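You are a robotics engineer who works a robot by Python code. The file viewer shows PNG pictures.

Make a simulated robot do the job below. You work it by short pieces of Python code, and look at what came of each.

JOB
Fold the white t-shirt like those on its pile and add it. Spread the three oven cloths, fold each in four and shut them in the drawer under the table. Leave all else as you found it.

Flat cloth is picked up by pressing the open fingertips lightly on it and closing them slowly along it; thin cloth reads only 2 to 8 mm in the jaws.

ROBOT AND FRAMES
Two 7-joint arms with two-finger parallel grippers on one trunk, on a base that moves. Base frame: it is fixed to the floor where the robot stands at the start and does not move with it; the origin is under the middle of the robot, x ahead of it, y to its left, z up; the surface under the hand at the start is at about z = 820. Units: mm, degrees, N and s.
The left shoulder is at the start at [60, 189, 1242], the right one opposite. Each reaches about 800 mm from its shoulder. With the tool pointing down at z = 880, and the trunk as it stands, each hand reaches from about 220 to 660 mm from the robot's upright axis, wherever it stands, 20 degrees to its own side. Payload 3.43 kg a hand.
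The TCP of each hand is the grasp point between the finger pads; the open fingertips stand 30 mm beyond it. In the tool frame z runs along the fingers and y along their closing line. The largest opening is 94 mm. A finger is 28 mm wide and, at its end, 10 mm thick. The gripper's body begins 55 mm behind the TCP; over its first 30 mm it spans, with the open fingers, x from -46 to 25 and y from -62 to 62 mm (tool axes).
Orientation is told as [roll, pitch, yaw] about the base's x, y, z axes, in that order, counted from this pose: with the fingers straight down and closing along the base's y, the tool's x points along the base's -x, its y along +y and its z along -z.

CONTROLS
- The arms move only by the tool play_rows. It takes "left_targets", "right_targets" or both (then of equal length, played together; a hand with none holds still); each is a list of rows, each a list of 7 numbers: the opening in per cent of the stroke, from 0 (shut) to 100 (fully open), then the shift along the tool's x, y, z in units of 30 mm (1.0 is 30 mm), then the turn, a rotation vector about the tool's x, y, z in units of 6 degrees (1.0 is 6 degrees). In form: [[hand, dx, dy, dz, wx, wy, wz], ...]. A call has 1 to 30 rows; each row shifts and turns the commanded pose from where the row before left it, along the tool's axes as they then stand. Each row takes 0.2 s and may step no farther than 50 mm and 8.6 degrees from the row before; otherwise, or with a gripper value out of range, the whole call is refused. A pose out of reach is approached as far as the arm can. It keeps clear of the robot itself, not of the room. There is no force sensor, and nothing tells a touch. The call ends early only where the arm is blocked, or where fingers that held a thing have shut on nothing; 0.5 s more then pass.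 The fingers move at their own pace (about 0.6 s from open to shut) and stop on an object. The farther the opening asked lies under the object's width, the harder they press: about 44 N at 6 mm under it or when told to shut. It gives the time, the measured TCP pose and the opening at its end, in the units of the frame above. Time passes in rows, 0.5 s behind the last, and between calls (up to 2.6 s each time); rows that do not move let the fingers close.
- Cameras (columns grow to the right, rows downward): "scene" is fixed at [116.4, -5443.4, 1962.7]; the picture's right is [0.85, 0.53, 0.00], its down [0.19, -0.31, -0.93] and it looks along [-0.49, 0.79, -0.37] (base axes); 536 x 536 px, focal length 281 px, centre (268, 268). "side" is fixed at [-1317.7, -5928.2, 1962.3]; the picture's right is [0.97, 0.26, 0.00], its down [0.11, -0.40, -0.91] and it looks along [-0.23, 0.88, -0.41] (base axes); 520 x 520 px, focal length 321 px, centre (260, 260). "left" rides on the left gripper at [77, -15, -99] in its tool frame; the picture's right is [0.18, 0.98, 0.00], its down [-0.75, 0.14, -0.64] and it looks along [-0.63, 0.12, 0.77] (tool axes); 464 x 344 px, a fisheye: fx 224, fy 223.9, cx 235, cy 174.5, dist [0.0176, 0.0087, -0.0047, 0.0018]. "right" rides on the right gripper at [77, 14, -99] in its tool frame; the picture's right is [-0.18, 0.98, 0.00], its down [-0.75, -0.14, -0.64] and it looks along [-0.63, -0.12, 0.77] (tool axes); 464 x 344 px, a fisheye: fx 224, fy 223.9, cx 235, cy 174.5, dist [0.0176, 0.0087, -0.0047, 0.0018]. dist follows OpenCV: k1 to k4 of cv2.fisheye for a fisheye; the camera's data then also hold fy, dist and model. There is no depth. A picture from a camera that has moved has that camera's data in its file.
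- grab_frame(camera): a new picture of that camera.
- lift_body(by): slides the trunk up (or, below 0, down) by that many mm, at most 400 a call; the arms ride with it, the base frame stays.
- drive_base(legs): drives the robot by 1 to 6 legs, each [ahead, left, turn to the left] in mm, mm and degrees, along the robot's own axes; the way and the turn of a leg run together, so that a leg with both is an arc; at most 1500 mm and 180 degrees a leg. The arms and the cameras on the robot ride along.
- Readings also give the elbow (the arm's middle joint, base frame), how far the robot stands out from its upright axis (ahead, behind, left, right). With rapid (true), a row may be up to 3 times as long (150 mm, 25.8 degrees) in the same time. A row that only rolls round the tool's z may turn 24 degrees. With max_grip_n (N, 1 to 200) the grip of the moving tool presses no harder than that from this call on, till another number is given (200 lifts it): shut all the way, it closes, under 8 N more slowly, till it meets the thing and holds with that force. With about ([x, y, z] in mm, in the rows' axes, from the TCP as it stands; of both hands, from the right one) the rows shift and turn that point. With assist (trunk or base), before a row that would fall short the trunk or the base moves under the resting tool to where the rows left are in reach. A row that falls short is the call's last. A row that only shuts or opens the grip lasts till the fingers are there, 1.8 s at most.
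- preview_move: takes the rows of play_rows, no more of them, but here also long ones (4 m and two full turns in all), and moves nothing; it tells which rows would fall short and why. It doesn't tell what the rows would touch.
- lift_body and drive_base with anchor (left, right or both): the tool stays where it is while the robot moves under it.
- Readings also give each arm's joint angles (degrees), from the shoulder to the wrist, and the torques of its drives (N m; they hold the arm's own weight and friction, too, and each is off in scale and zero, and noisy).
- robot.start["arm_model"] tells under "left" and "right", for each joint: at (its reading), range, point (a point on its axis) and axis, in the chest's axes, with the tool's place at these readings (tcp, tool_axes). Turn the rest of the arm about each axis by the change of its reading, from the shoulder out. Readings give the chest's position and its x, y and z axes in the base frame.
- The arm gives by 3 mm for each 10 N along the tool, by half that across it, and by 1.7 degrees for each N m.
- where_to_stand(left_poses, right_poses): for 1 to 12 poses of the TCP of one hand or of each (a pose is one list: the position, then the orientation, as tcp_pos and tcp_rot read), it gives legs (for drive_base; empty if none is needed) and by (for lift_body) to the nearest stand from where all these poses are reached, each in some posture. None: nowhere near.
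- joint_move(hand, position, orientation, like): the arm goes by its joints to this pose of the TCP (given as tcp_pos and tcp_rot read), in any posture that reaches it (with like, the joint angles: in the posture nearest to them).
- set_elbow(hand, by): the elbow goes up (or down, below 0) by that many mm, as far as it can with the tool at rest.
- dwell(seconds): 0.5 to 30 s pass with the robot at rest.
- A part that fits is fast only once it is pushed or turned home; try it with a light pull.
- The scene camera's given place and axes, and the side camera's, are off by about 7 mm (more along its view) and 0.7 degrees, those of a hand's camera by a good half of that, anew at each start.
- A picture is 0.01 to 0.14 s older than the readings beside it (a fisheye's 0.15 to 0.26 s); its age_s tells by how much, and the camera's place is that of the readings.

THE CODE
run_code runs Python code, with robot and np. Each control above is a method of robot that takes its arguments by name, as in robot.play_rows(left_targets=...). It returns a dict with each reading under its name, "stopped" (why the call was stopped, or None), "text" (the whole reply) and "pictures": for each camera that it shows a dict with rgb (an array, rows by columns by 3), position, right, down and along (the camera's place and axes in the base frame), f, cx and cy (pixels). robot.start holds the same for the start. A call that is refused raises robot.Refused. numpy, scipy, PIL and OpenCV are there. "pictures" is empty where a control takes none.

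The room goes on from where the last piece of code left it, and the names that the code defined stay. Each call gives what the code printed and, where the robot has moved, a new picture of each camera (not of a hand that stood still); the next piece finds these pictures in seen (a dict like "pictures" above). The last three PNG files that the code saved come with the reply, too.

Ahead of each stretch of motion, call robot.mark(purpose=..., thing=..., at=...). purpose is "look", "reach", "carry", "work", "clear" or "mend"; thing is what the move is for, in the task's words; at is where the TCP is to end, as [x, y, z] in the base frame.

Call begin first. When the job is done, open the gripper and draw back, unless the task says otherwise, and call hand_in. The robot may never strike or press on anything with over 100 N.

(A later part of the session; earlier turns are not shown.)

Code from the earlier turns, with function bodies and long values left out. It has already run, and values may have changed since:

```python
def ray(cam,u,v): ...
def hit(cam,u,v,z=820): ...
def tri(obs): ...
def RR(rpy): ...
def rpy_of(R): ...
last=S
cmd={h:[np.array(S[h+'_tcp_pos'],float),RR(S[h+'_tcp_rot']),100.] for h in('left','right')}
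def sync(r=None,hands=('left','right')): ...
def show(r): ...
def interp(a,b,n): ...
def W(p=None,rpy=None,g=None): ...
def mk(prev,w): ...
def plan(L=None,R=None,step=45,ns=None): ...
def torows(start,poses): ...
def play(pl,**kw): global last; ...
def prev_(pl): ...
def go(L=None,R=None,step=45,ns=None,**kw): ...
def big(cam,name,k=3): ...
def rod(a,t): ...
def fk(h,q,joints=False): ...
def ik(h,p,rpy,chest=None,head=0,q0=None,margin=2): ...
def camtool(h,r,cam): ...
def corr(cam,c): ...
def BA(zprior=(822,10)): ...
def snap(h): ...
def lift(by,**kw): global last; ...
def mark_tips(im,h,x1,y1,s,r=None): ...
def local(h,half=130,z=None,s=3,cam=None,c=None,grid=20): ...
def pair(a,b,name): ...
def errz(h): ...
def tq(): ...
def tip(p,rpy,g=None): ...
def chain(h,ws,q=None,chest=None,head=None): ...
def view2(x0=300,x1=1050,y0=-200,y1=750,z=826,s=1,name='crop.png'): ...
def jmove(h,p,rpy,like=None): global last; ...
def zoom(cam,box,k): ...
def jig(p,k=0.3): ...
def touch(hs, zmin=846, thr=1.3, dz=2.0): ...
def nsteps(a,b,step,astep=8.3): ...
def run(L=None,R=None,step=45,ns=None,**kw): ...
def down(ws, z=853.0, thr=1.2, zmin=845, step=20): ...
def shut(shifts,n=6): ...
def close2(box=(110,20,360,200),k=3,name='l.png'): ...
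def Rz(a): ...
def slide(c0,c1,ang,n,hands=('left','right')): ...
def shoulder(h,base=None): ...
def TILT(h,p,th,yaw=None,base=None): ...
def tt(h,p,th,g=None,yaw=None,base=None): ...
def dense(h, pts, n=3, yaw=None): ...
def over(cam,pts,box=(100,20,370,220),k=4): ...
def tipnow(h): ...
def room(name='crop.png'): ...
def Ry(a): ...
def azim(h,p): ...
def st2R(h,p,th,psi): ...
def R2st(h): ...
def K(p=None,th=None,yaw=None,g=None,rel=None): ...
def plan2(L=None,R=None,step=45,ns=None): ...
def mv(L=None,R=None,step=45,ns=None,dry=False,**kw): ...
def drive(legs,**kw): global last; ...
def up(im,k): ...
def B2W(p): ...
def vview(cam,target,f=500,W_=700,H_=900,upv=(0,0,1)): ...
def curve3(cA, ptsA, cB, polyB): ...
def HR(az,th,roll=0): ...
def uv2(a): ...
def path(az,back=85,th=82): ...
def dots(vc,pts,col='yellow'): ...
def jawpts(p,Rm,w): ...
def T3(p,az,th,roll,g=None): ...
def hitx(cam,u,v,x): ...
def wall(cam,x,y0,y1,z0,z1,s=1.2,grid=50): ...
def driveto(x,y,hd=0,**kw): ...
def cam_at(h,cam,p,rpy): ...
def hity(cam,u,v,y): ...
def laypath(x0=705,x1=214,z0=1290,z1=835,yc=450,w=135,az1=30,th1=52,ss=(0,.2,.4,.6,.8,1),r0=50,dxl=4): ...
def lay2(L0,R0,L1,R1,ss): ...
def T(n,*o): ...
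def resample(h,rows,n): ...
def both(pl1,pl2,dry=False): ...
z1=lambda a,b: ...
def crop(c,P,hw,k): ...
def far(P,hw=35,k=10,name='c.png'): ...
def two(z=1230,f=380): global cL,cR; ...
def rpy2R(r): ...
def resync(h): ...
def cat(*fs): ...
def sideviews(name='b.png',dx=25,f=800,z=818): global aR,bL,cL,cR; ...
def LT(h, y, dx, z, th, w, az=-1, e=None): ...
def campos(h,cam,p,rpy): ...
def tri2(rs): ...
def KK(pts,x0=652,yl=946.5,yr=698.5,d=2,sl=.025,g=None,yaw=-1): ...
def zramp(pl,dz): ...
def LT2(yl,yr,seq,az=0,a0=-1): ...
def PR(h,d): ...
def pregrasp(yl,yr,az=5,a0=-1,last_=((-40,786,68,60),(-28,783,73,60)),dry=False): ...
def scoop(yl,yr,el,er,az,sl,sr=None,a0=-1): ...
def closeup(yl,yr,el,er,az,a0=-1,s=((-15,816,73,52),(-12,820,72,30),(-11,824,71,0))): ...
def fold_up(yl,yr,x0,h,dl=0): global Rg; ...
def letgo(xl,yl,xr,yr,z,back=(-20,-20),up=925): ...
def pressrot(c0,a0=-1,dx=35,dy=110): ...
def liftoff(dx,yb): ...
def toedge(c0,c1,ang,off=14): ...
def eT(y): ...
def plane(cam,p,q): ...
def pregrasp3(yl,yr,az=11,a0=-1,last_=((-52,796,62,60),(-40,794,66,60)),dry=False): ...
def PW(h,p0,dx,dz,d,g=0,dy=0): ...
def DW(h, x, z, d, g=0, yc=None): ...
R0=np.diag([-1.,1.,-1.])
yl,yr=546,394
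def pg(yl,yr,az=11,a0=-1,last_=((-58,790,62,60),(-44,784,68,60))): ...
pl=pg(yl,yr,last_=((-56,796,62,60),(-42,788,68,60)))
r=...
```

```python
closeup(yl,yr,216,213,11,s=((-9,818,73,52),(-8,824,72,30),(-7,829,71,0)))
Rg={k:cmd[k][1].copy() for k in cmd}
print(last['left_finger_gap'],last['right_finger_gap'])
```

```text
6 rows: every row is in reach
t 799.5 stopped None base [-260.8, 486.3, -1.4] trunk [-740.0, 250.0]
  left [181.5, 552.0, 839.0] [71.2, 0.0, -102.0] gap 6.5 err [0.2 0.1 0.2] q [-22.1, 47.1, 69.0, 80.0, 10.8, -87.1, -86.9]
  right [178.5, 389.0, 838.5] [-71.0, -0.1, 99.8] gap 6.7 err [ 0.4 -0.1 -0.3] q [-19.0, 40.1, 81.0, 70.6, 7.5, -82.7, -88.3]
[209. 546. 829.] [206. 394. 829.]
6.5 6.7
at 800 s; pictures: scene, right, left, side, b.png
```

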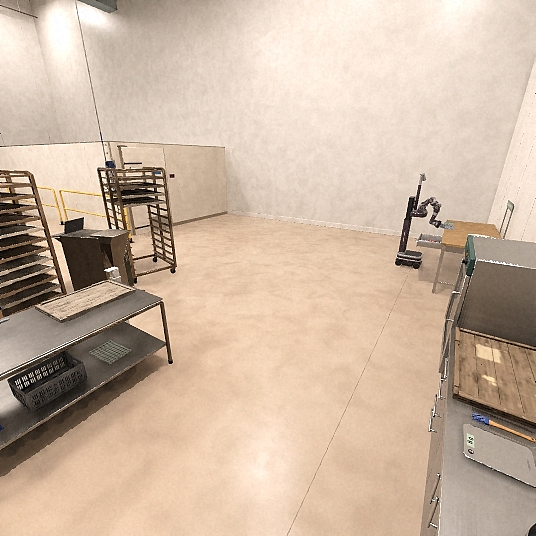

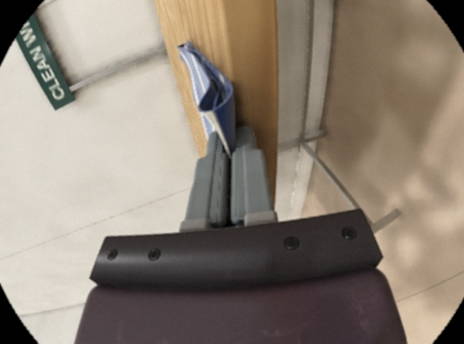

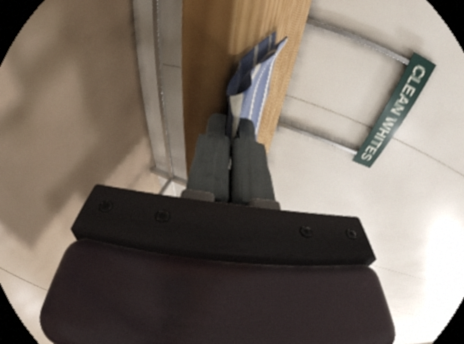

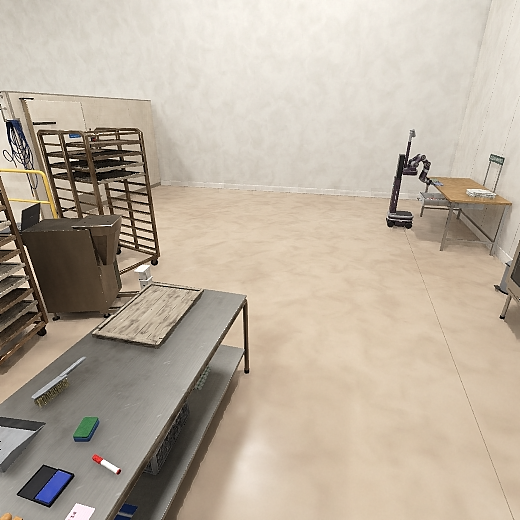

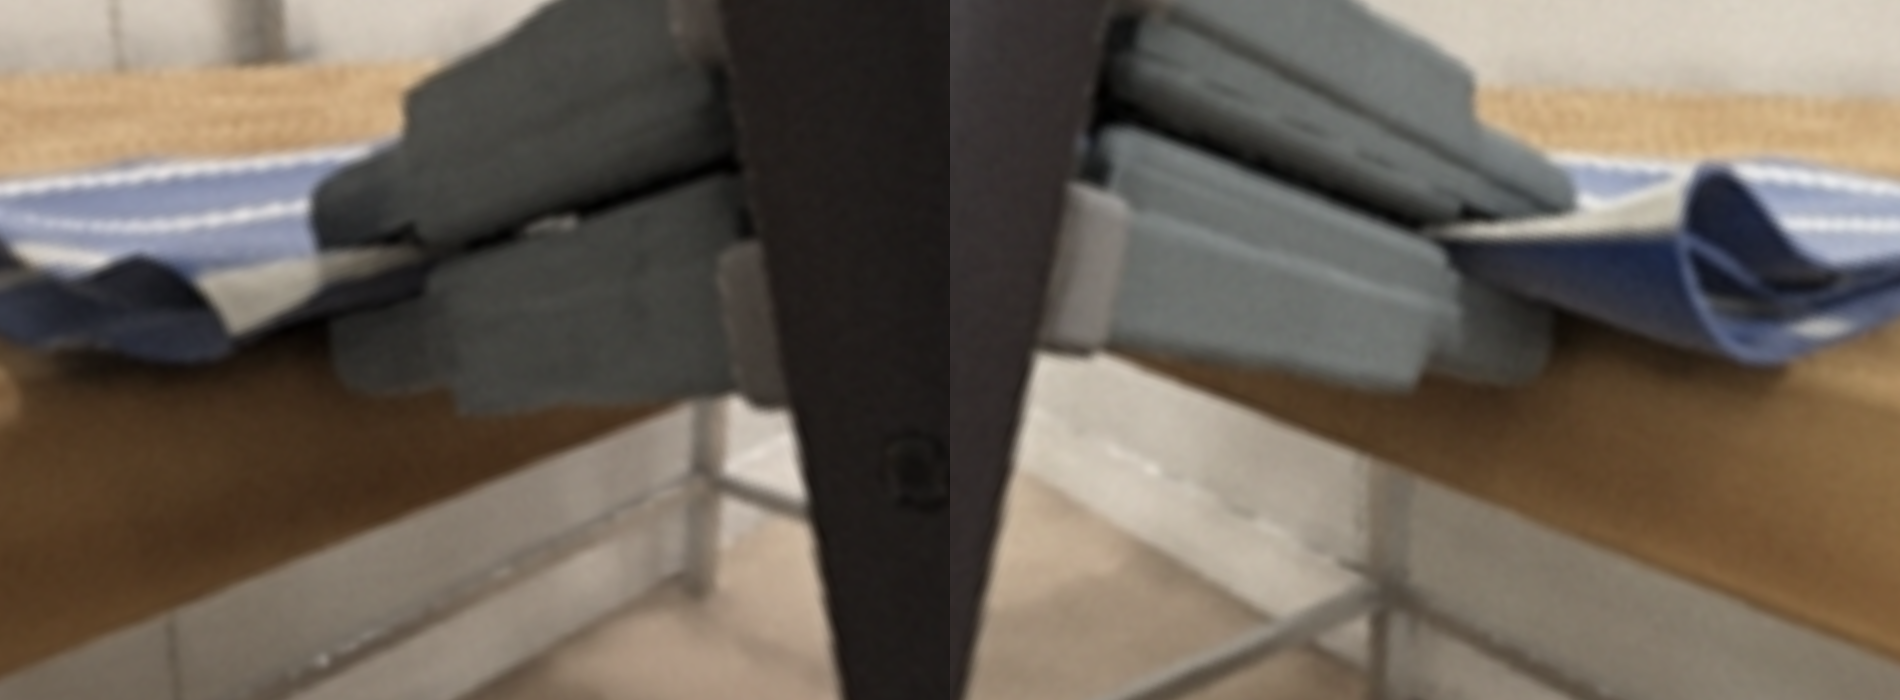

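```python
robot.mark(purpose="carry",thing="blue oven cloth",at=[10,-322,745])
tl,tr=tipnow('left'),tipnow('right')
seq=[(8,30,5),(22,85,18),(25,135,30),(20,170,37)]
pl=plan([PW('left',tl,*s) for s in seq],[PW('right',tr,*s) for s in seq],step=26)
r=prev_(pl)
if 'every row' in r['text']:
    r=play(pl)
    print(last['left_elbow'],last['right_elbow'],tipnow('left'),tipnow('right'))
    if not r['stopped'] and min(last['left_finger_gap'],last['right_finger_gap'])>3:
        r=driveto(-348,-310,-1)
        print(tipnow('left'),tipnow('right'))
    sideviews(dx=0,f=450,z=880)
```

```text
10 rows: every row is in reach
t 802.0 stopped None base [-260.8, 486.3, -1.4] trunk [-740.0, 250.0]
  left [213.5, 553.1, 1024.2] [34.4, -6.6, -99.9] gap 6.3 err [0.8 1.8 0.6] q [-14.0, 8.1, 34.1, 111.2, -15.9, -8.8, -66.1]
  right [210.2, 387.9, 1023.1] [-34.5, -6.3, 97.7] gap 6.5 err [ 0.7 -0.6 -0.5] q [-12.4, 4.2, 40.5, 107.5, -24.0, -7.9, -59.7]
[-46.0, 632.0, 1420.0] [-57.9, 324.0, 1414.9] [228.9969539  545.65095187 999.        ] [225.9969539  393.65095187 999.        ]
t 806.5 stopped None base [-351.1, -280.0, -1.5] trunk [-740.0, 250.0]
  left [121.4, -215.0, 1024.0] [34.5, -6.7, -100.1] gap 6.3 err [0. 0. 0.] q [-14.1, 8.0, 34.4, 111.1, -15.4, -8.9, -66.5]
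  right [117.5, -378.7, 1023.4] [-34.7, -6.5, 97.6] gap 6.5 err [0. 0. 0.] q [-12.3, 4.5, 39.9, 108.0, -24.7, -8.4, -59.1]
[ 137.6230095  -220.81970529  999.44506174] [ 134.05909083 -373.67372084  998.89422459]
at 807 s; pictures: scene, right, left, side, b.png
```

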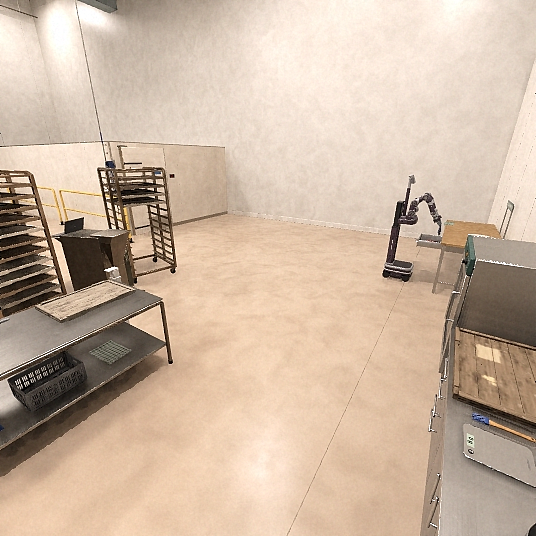

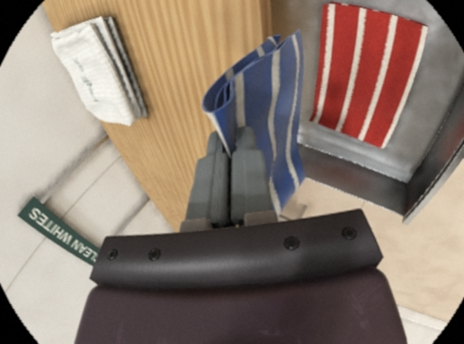

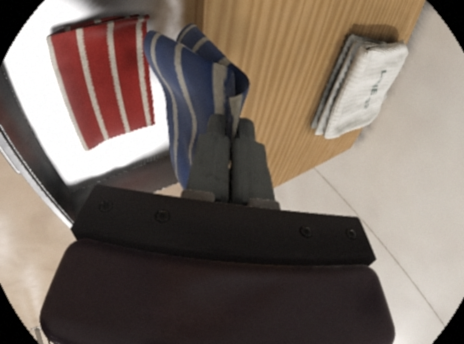

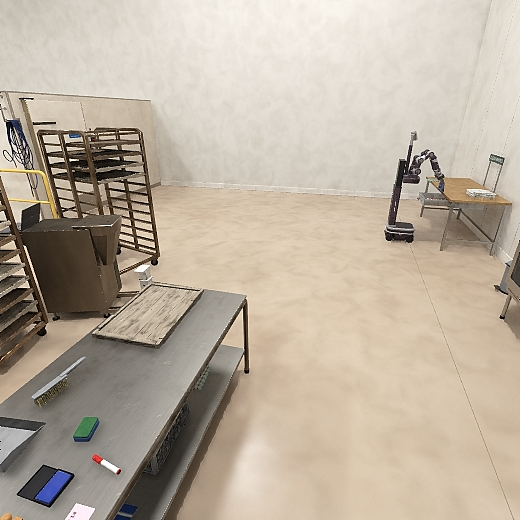

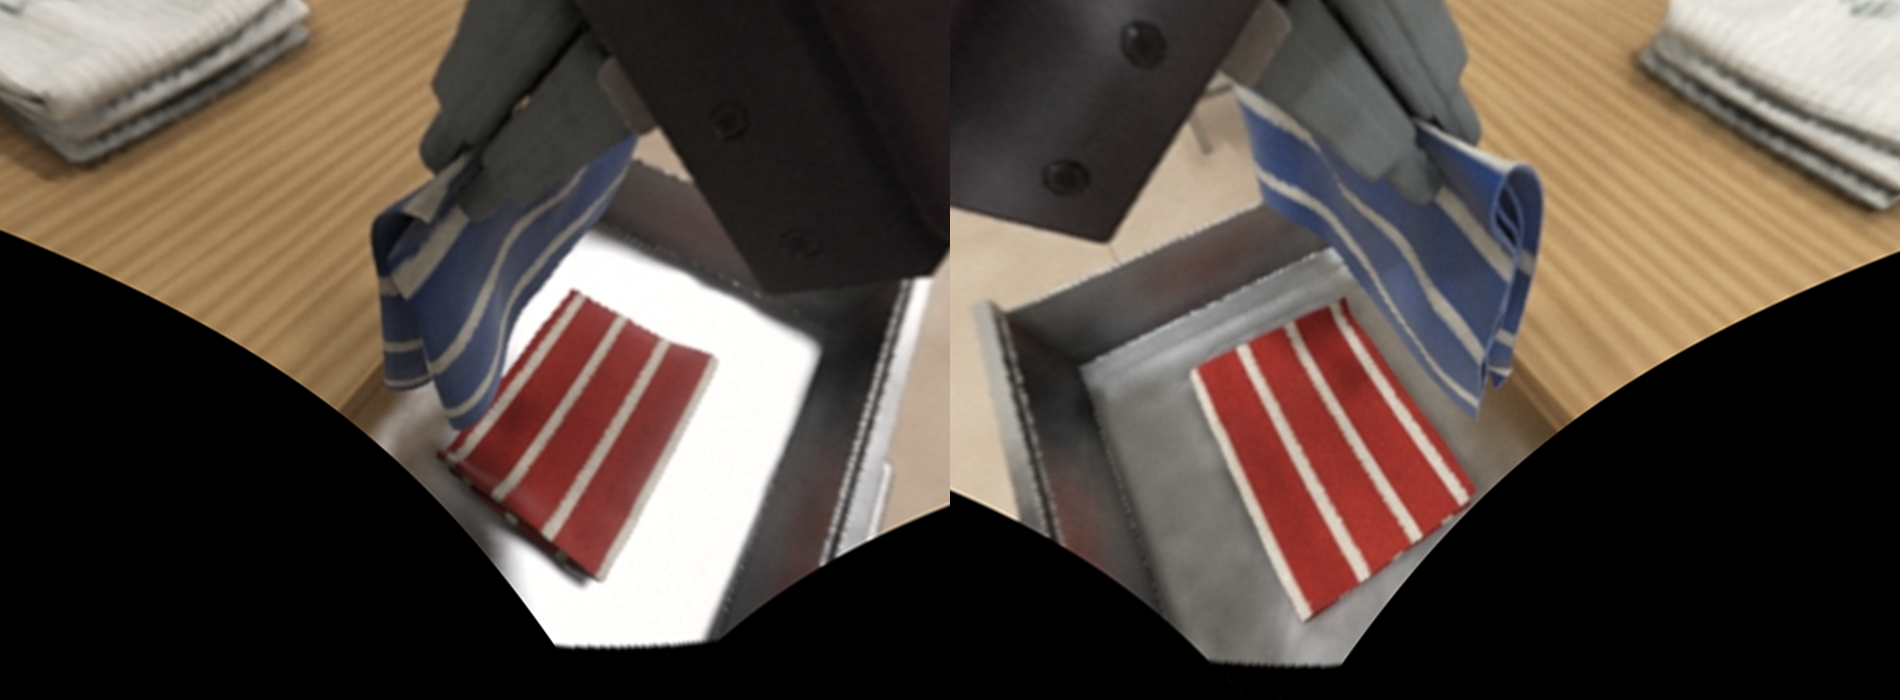

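```python
T('blue low left',(bL,452,425),(aR,1263-950,200))
print(hity(bL,455,428,-180),hity(bL,388,385,-180),hity(aR,1478-950,415,-420),hity(aR,1500-950,386,-420))
T('red far-left',(bL,441,453),(aR,1345-950,301))
T('red far-right',(bL,573,291),(aR,1475-950,490))
T('red near-left',(bL,603,578),(aR,1194-950,370))
T('red near-right',(bL,716,358),(aR,1307-950,617))
```

```text
blue low left [ 125. -185.  857.] [3.8 3.8]
[ 122.22834535 -180.          875.4481424 ] [ 165.96751646 -180.          873.9804082 ] [ 131.86720686 -420.          884.10489435] [ 142.18743326 -420.          902.88569367]
red far-left [ 159. -198.  716.] [1.5 1.5]
red far-right [ 149. -422.  704.] [1.9 1.9]
red near-left [   4. -188.  721.] [1.9 1.9]
red near-right [  -5. -422.  711.] [0.8 0.8]
at 807 s; pictures: none, as the robot has not moved
```

```python
Rg={k:cmd[k][1].copy() for k in cmd}
tl,tr=tipnow('left'),tipnow('right');mid=(tl+tr)/2
seq=[(148,915,-2,0,-318),(163,866,-4,0,-324),(156,850,-4,0,-324),(138,831,-3,0,-324),(113,808,-2,0,-324)]
pl=plan([DW('left',*s) for s in seq],[DW('right',*s) for s in seq],step=[35,25,16,14,17])
r=prev_(pl)
if 'every row' in r['text']:
    r=play(pl)
    print(last['left_elbow'],last['right_elbow'],tipnow('left'),tipnow('right'))
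    sideviews(dx=20,f=620,z=745)
```

```text
12 rows: every row is in reach
t 810.5 stopped None base [-351.1, -279.9, -1.5] trunk [-740.0, 250.0]
  left [97.0, -242.6, 832.3] [36.6, -6.4, -100.3] gap 6.3 err [-0.7 -1.2  0.3] q [-20.9, 35.5, 52.9, 91.6, 3.5, -37.2, -79.3]
  right [92.8, -405.8, 831.8] [-36.7, -6.1, 98.0] gap 6.5 err [-1.  -0.7 -0.1] q [-8.0, 28.5, 63.9, 87.1, -9.6, -36.6, -79.8]
[-53.9, -189.0, 1267.1] [-65.0, -444.0, 1267.1] [ 114.78195934 -247.18469437  808.        ] [ 111.21804066 -400.03870993  808.        ]
at 811 s; pictures: scene, right, left, side, b.png
```

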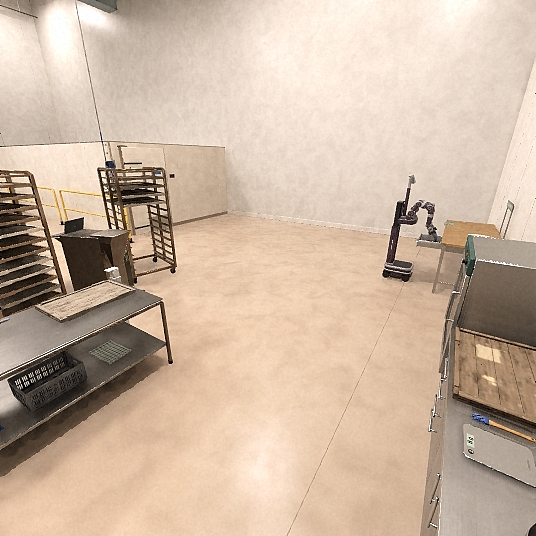

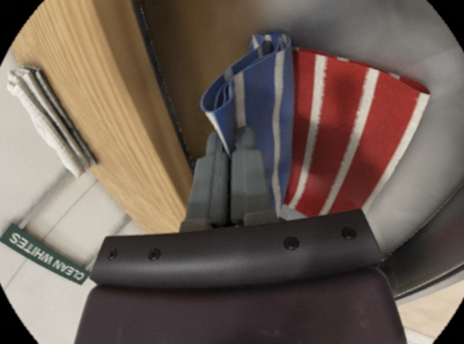

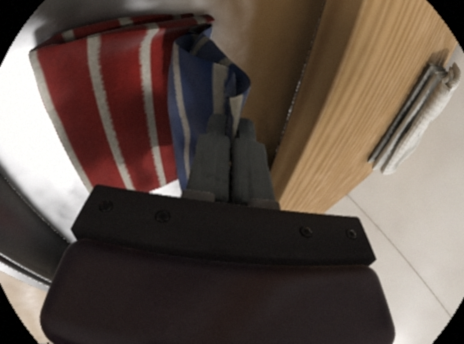

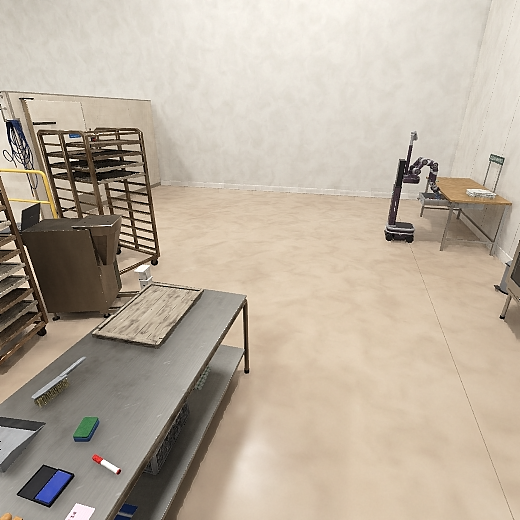

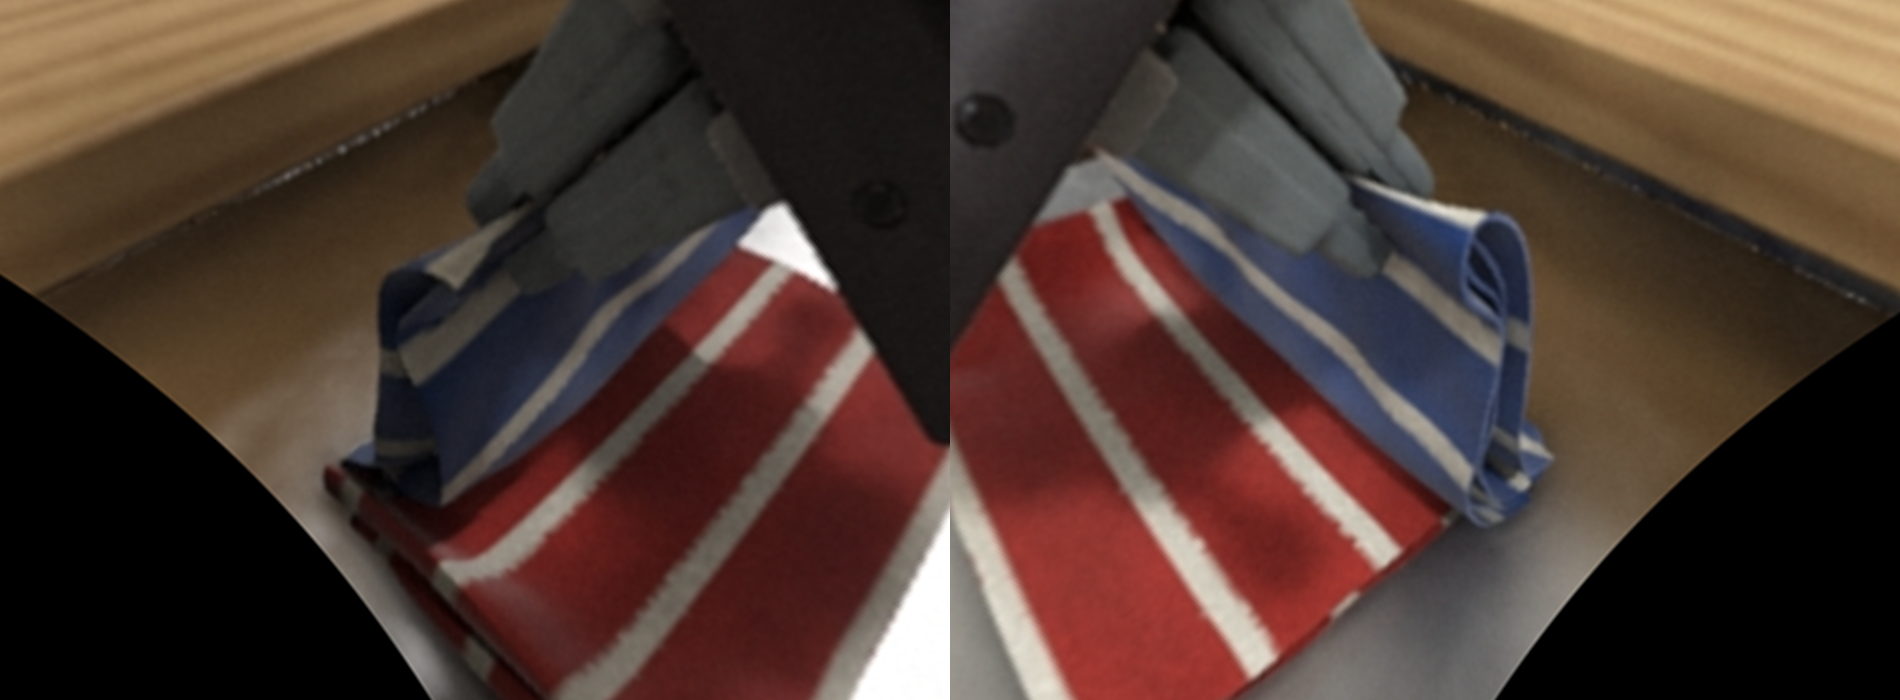

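```python
print(hit(aR,1530-950,505,703),hit(aR,1552-950,458,712),hit(bL,342,462,722))
seq=[(85,783,0,0,-324),(57,757,2,0,-324),(36,737,3,0,-324),(24,727,4,0,-324)]
pl=plan([DW('left',*s) for s in seq],[DW('right',*s) for s in seq],step=16)
r=prev_(pl)
if 'every row' in r['text']:
    r=play(pl)
    print(last['left_elbow'],last['right_elbow'],tipnow('left'),tipnow('right'))
    sideviews(dx=50,f=560,z=715)
```

```text
[ 134.64005756 -448.09794093  703.        ] [ 149.22778983 -444.22965381  712.        ] [ 147.85288391 -197.02082546  722.        ]
9 rows: every row is in reach
t 813.1 stopped None base [-351.1, -279.9, -1.5] trunk [-740.0, 250.0]
  left [10.2, -240.4, 752.1] [30.5, -7.4, -99.4] gap 6.3 err [-1.1 -0.5 -0.5] q [-27.1, 46.6, 60.0, 87.8, 4.9, -45.8, -73.3]
  right [7.1, -404.0, 752.2] [-30.8, -7.2, 97.2] gap 6.5 err [-0.3 -0.4 -0.4] q [-10.5, 40.2, 71.5, 82.7, -7.3, -45.8, -79.6]
[-60.2, -216.2, 1198.0] [-61.9, -434.1, 1197.9] [  25.78195934 -245.67169437  727.        ] [  22.21804066 -398.52570993  727.        ]
at 813 s; pictures: scene, right, left, side, b.png
```

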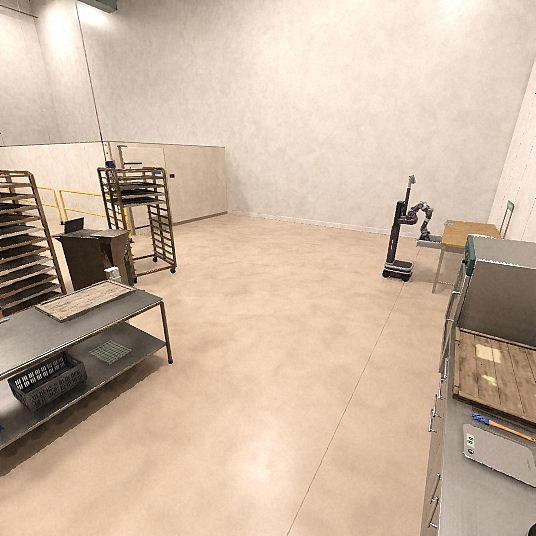

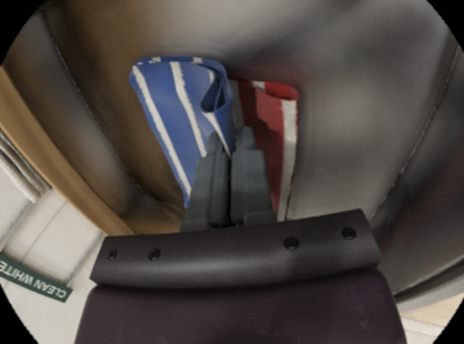

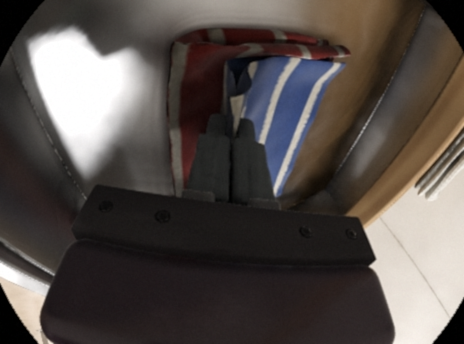

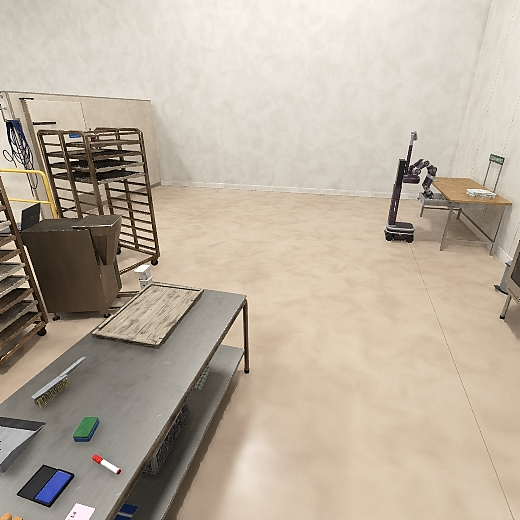

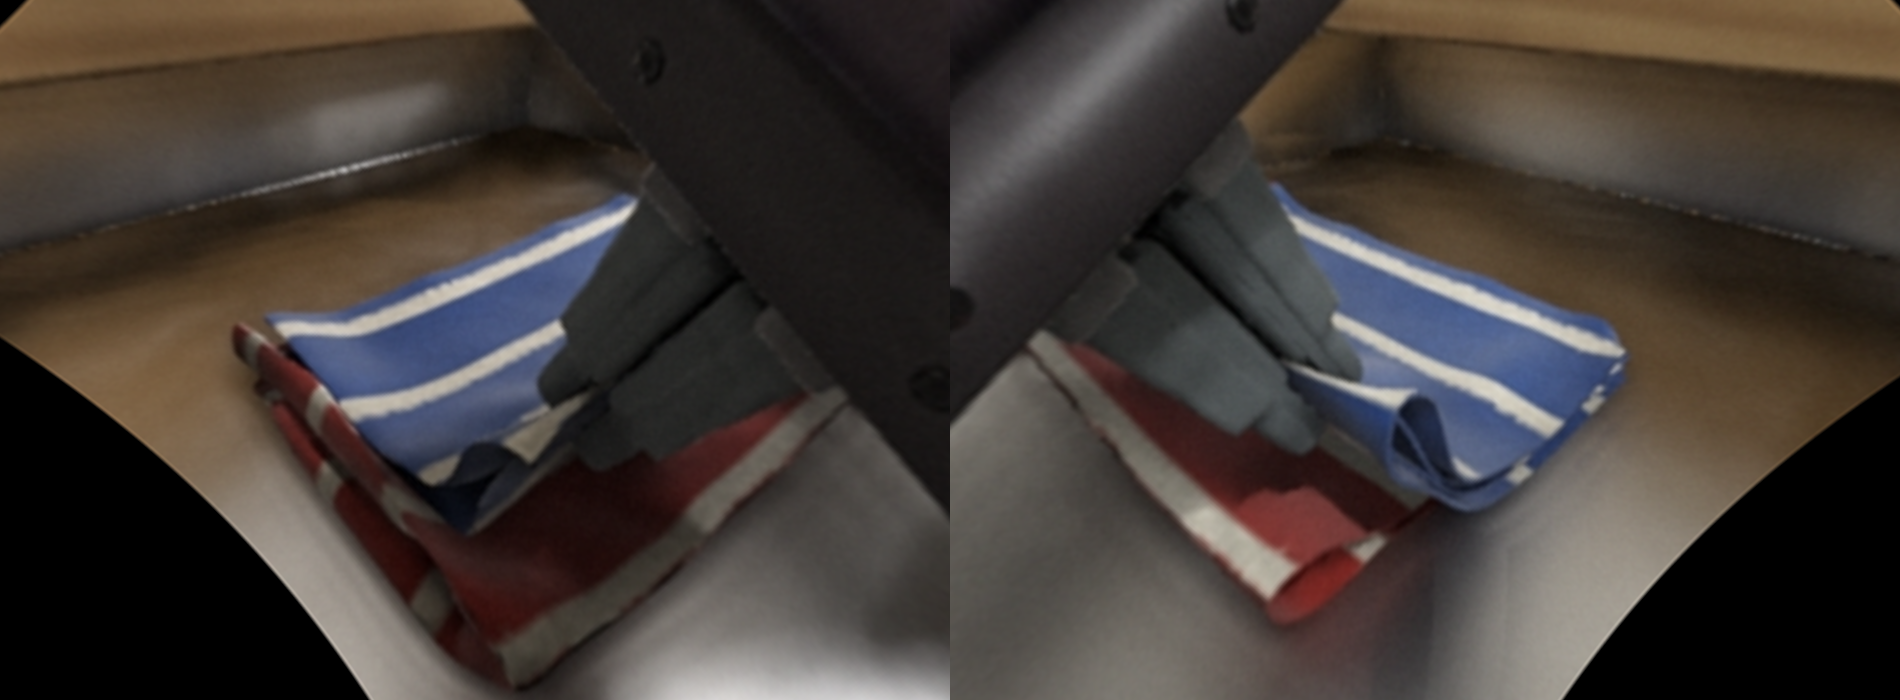

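```python
robot.mark(purpose="clear",thing="blue oven cloth",at=[0,-322,845])
seq=[(22,731,4,32,-324),(11,750,4,36,-324),(0,782,4,48,-324),(8,825,3,64,-320)]
pl=plan([DW('left',*s) for s in seq],[DW('right',*s) for s in seq],ns=[2,2,2,2])
r=prev_(pl)
if 'every row' in r['text']:
    r=play(pl)
    print(last['left_elbow'],last['right_elbow'],tipnow('left'),tipnow('right'))
    sideviews(dx=70,f=560,z=715)
    view2(-120,260,-560,-80,716,1.9,'a.png')
```

```text
8 rows: every row is in reach
t 815.4 stopped None base [-351.1, -279.9, -1.5] trunk [-740.0, 250.0]
  left [-5.5, -236.2, 850.8] [31.3, -7.2, -99.6] gap 60.3 err [-0.4 -0.6  0.4] q [-28.5, 24.4, 58.8, 108.6, 6.7, -43.8, -73.7]
  right [-8.9, -400.0, 850.4] [-31.5, -6.9, 97.2] gap 60.5 err [ 0.1 -0.7  0.1] q [-13.0, 16.7, 69.4, 105.5, -5.1, -43.8, -79.0]
[-90.0, -206.9, 1297.0] [-94.1, -430.0, 1295.9] [   9.78195934 -241.39969437  825.        ] [   6.21804066 -394.25370993  825.        ]
at 815 s; pictures: scene, right, left, side, b.png, a.png
```

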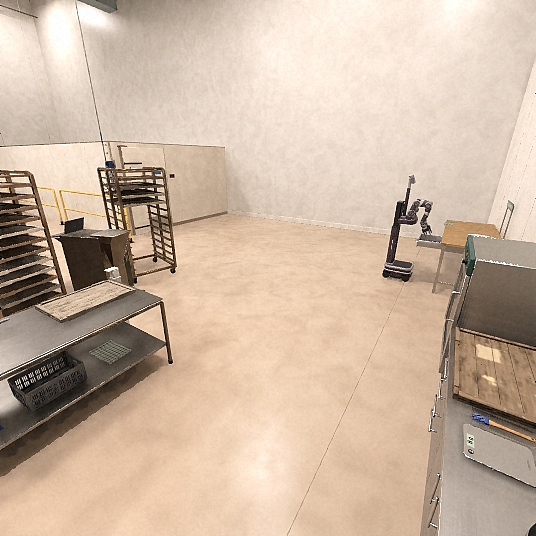

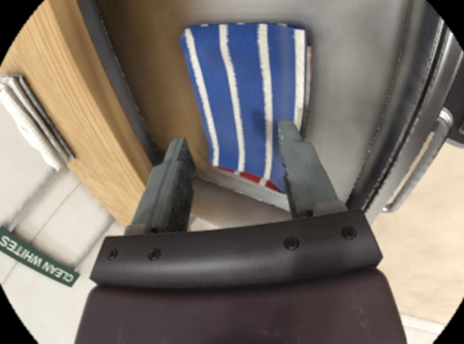

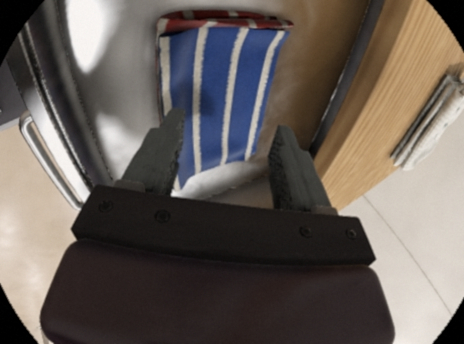

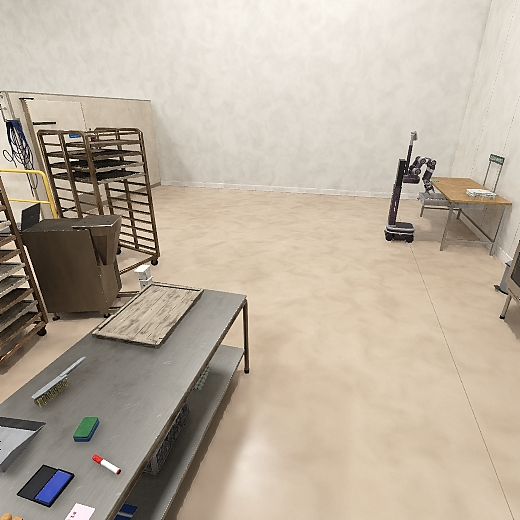

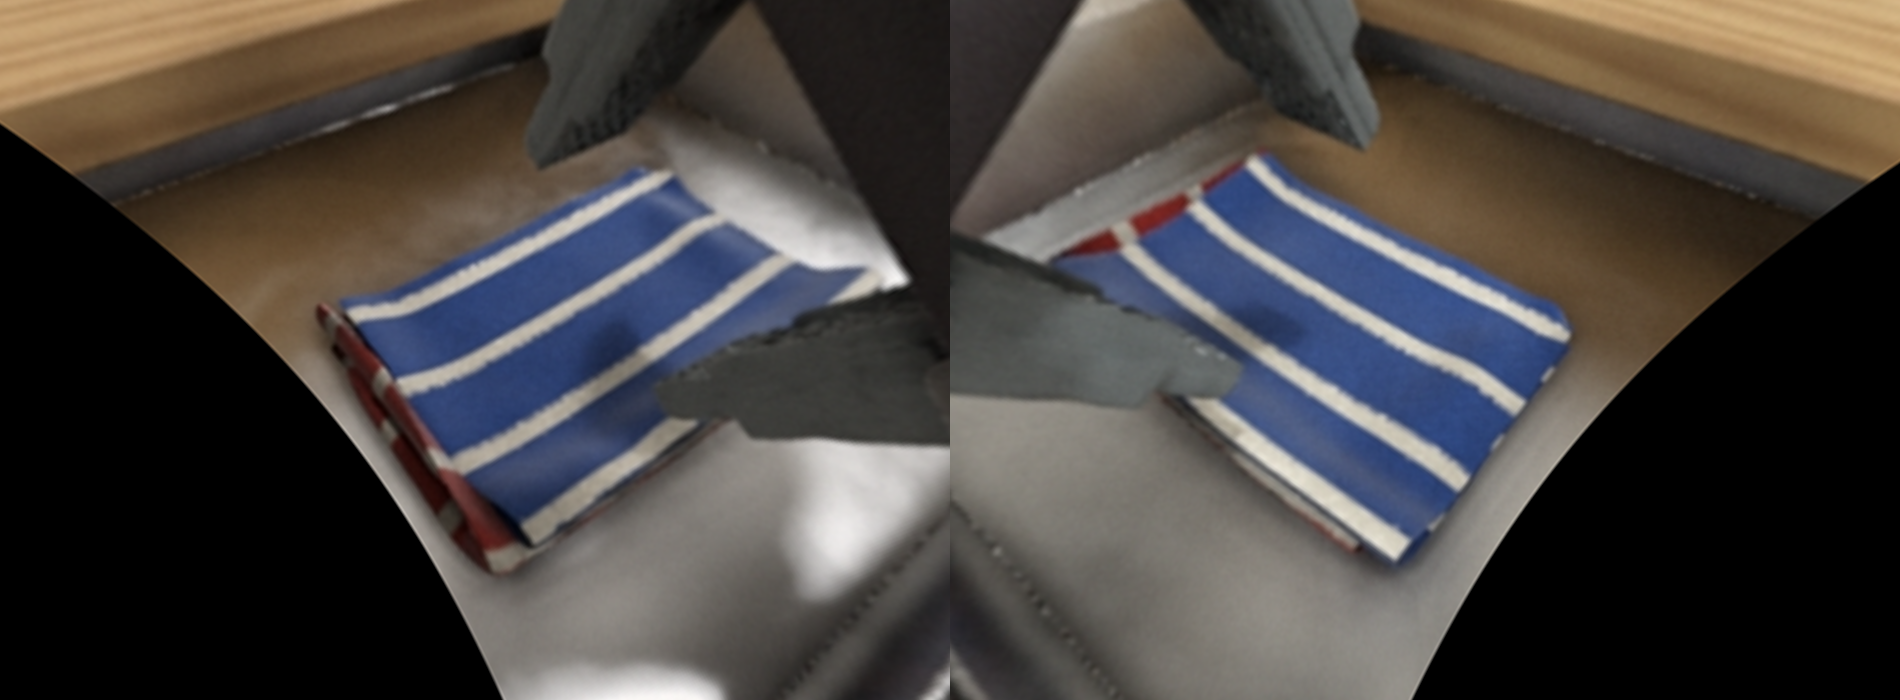

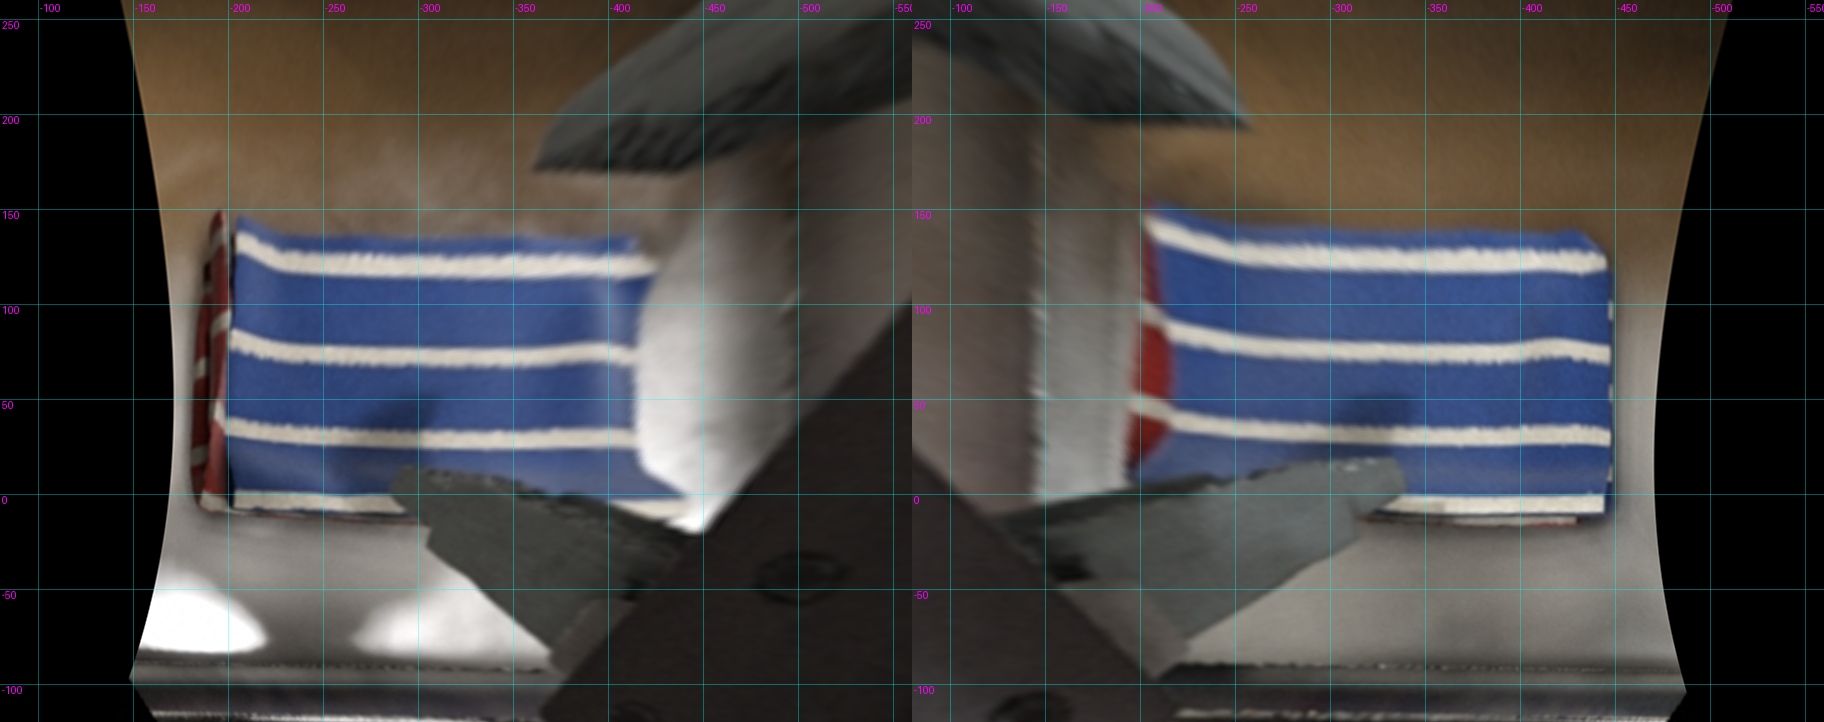

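```python
T('blue far-left',(bL,342,300),(aR,1258-950,153))
T('blue stripe2 left',(bL,398,387),(aR,1193-950,208))
T('blue stripe3 right',(bL,793,260),(aR,1468-950,482))
T('blue near right',(bL,878,272),(aR,1402-950,553))
assert np.allclose(R0,np.diag([-1,1,-1]))
robot.mark(purpose="reach",thing="green oven cloth",at=[188,859,838])
pl=plan([T3((72,-215,876),-13.5,50,-90,64)],[T3((68,-367,876),10.5,50,90,64)],step=30)
r=prev_(pl)
if 'every row' in r['text']:
    r=play(pl);print(last['left_elbow'],last['right_elbow'])
    if not r['stopped']:
        r=driveto(-258,866,-1)
        print(tipnow('left'),tipnow('right'))
        sideviews(dx=60,f=750,z=820)
        view2(130,400,690,1030,825,2.6,'a.png')
```

```text
blue far-left [ 146. -207.  718.] [1.3 1.3]
blue stripe2 left [  90. -204.  706.] [0.6 0.6]
blue stripe3 right [  37. -443.  696.] [3.4 3.4]
blue near right [  -6. -444.  715.] [0.5 0.5]
3 rows: every row is in reach
t 816.7 stopped None base [-351.1, -279.9, -1.5] trunk [-740.0, 250.0]
  left [48.8, -210.5, 895.7] [50.1, -0.1, -103.5] gap 60.3 err [-0.9 -0.9  0.4] q [-22.3, 21.1, 62.3, 108.2, 8.8, -61.6, -87.6]
  right [45.3, -371.8, 895.6] [-49.9, 0.1, 100.7] gap 60.5 err [-0.1 -0.6  0.3] q [-22.2, 14.0, 71.1, 102.3, 9.3, -57.2, -88.6]
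[-86.0, -182.0, 1299.9] [-110.0, -400.1, 1301.2]
t 822.8 stopped None base [-265.0, 869.2, -0.5] trunk [-740.0, 250.0]
  left [135.3, 943.1, 895.4] [50.0, -0.1, -102.6] gap 60.3 err [0. 0. 0.] q [-22.3, 21.2, 62.3, 108.1, 8.9, -61.6, -87.6]
  right [134.1, 781.7, 895.4] [-49.9, 0.0, 101.5] gap 60.5 err [0. 0. 0.] q [-22.2, 14.0, 71.1, 102.3, 9.2, -57.2, -88.5]
[157.72052649 938.05393175 876.11640108] [156.58696134 786.27502399 876.07629111]
at 823 s; pictures: scene, right, left, side, b.png, a.png
```

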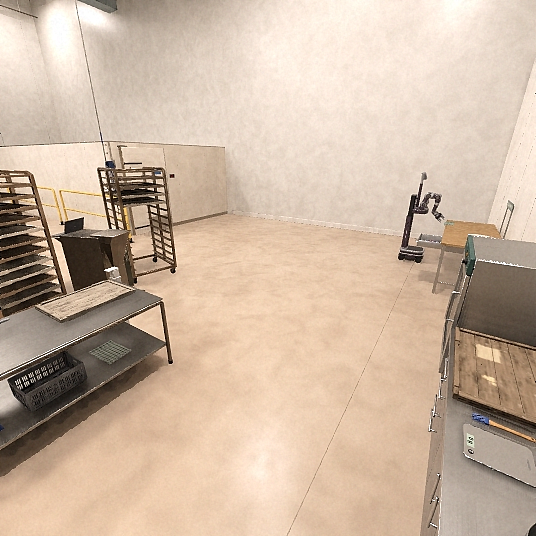

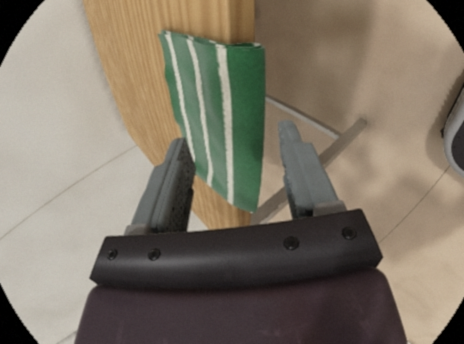

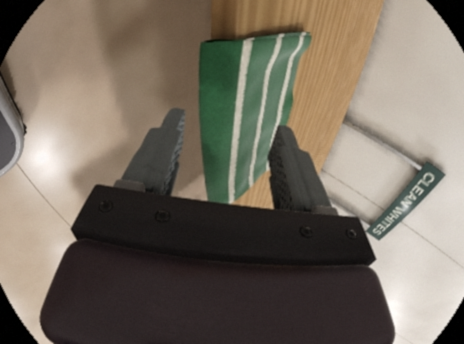

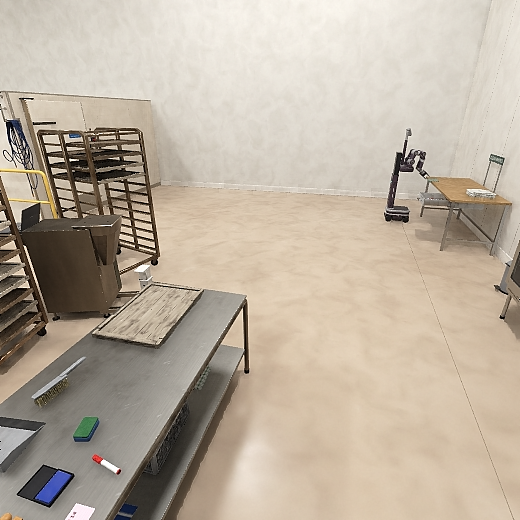

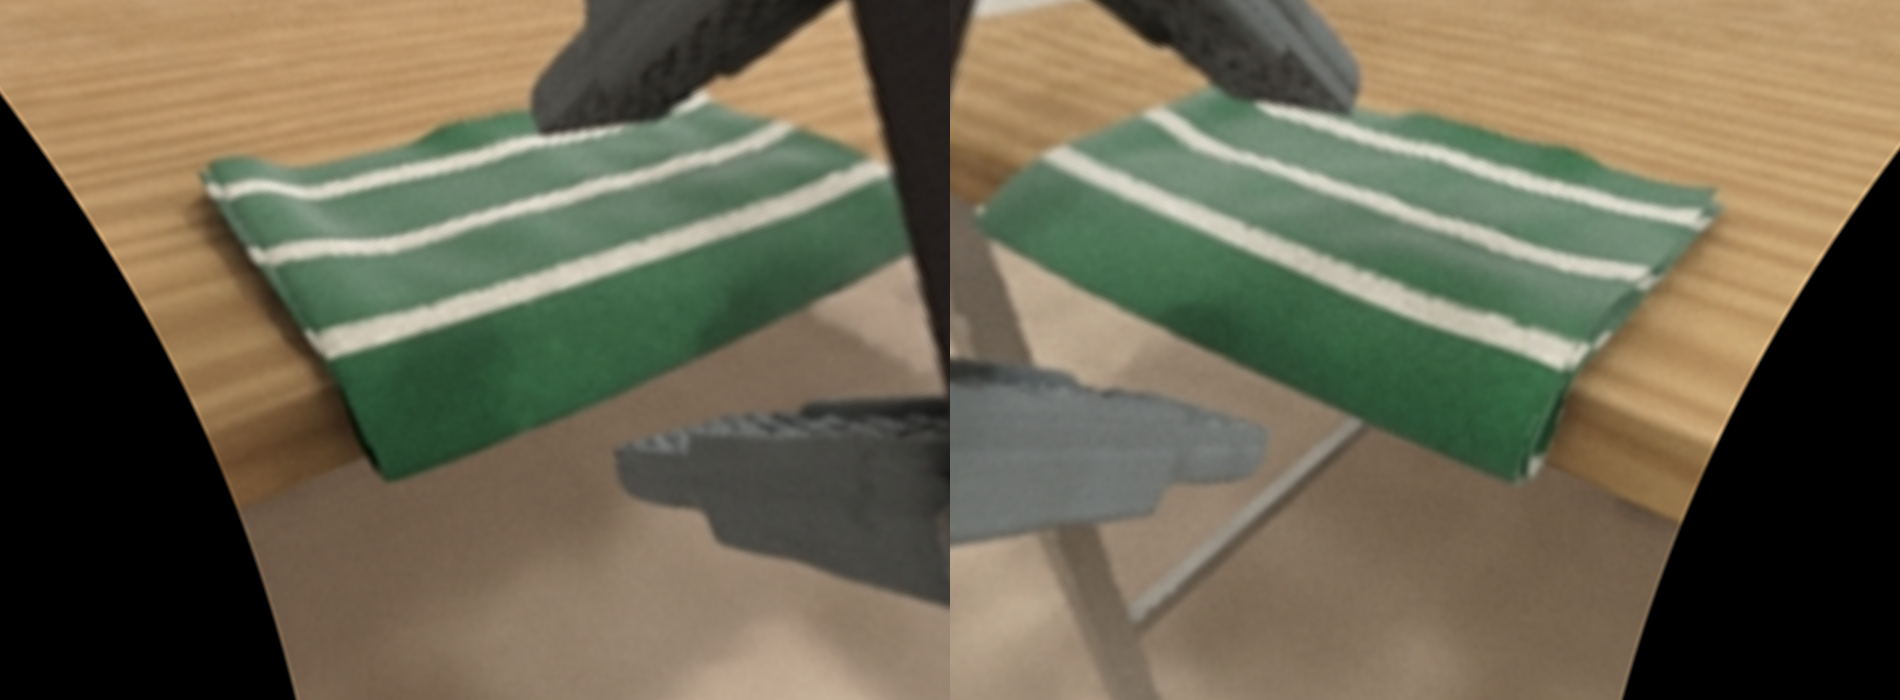

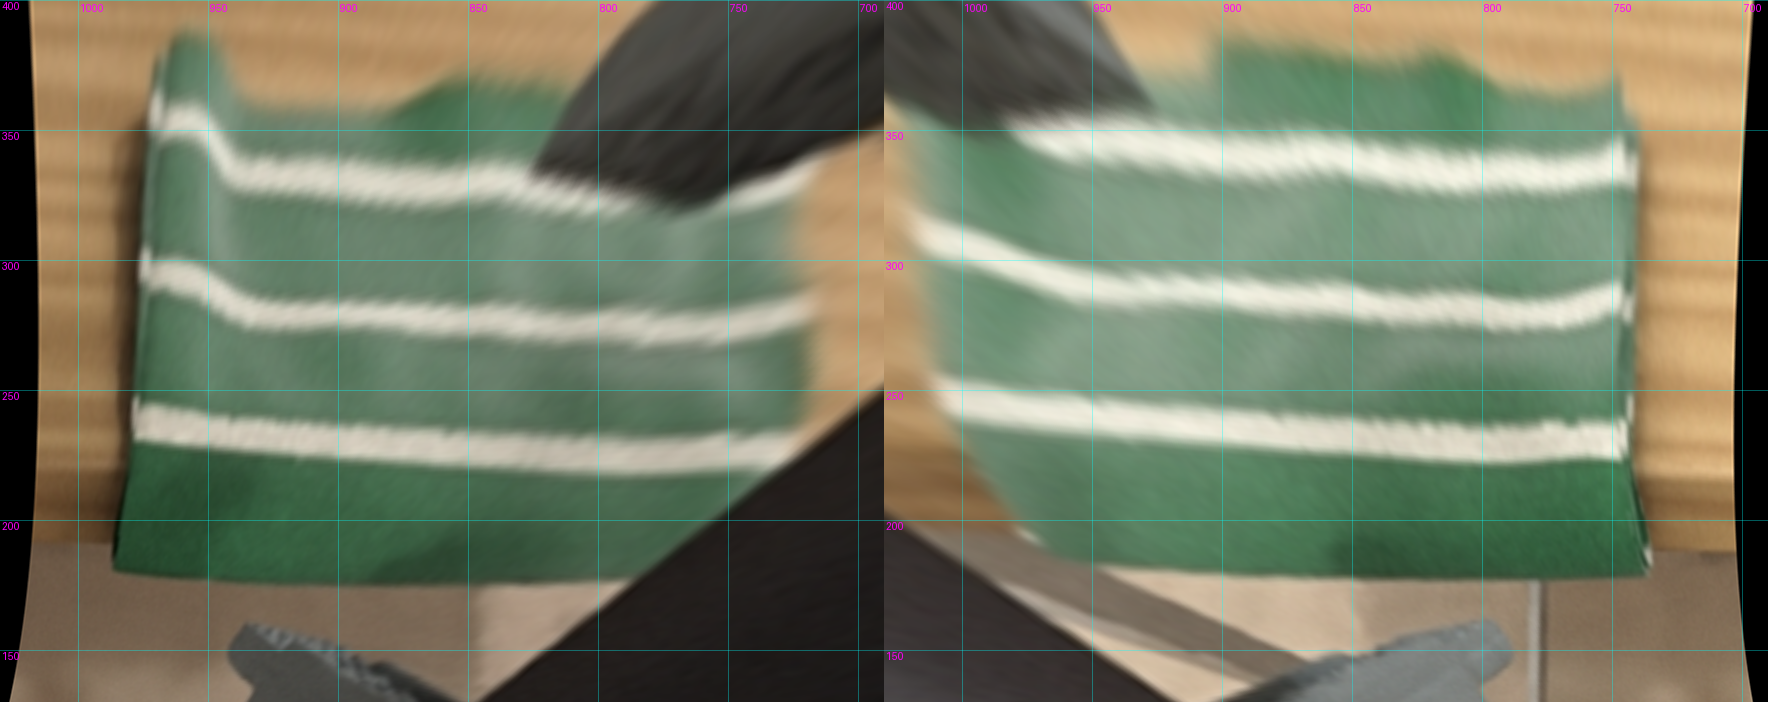

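```python
T('left corner',(bL,388,480),(aR,984-950,232))
print(hity(aR,1520-950,484,740),hity(bL,388,480,981))
print([hit(bL,u,v,790).round(0) for u,v in ((250,503),(360,460))],[hit(aR,u-950,v,790).round(0) for u,v in ((1680,520),(1550,465))])
yl,yr=937,785
pl=plan([LT('left',yl,*q,az=-12) for q in ((-56,800,62,60),(-42,787,68,60))],[LT('right',yr,*q,az=10) for q in ((-56,800,62,60),(-42,787,68,60))],step=[26,16])
r=prev_(pl)
if 'every row' in r['text']:
    r=play(pl);print(last['left_elbow'],last['right_elbow'])
    sideviews(dx=10,f=1100,z=812)
```

```text
left corner [194. 981. 813.] [1.4 1.4]
[188.54295584 740.         814.82840059] [192.24818557 981.         812.45929211]
[array([ 226., 1009.,  790.]), array([224., 975., 790.])] [array([223., 707., 790.]), array([223., 746., 790.])]
5 rows: every row is in reach
t 824.2 stopped None base [-265.0, 869.1, -0.5] trunk [-740.0, 250.0]
  left [165.4, 940.6, 826.2] [68.0, 0.0, -101.9] gap 60.3 err [-0.2  0.2  0.1] q [-22.0, 47.1, 70.1, 79.8, 9.9, -84.9, -86.9]
  right [162.5, 782.0, 826.3] [-68.0, 0.2, 100.1] gap 60.5 err [-0.2 -0.1  0.2] q [-22.4, 41.6, 79.5, 72.4, 11.1, -81.4, -87.4]
[20.9, 962.2, 1173.1] [1.1, 760.3, 1175.0]
at 824 s; pictures: scene, right, left, side, b.png
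```

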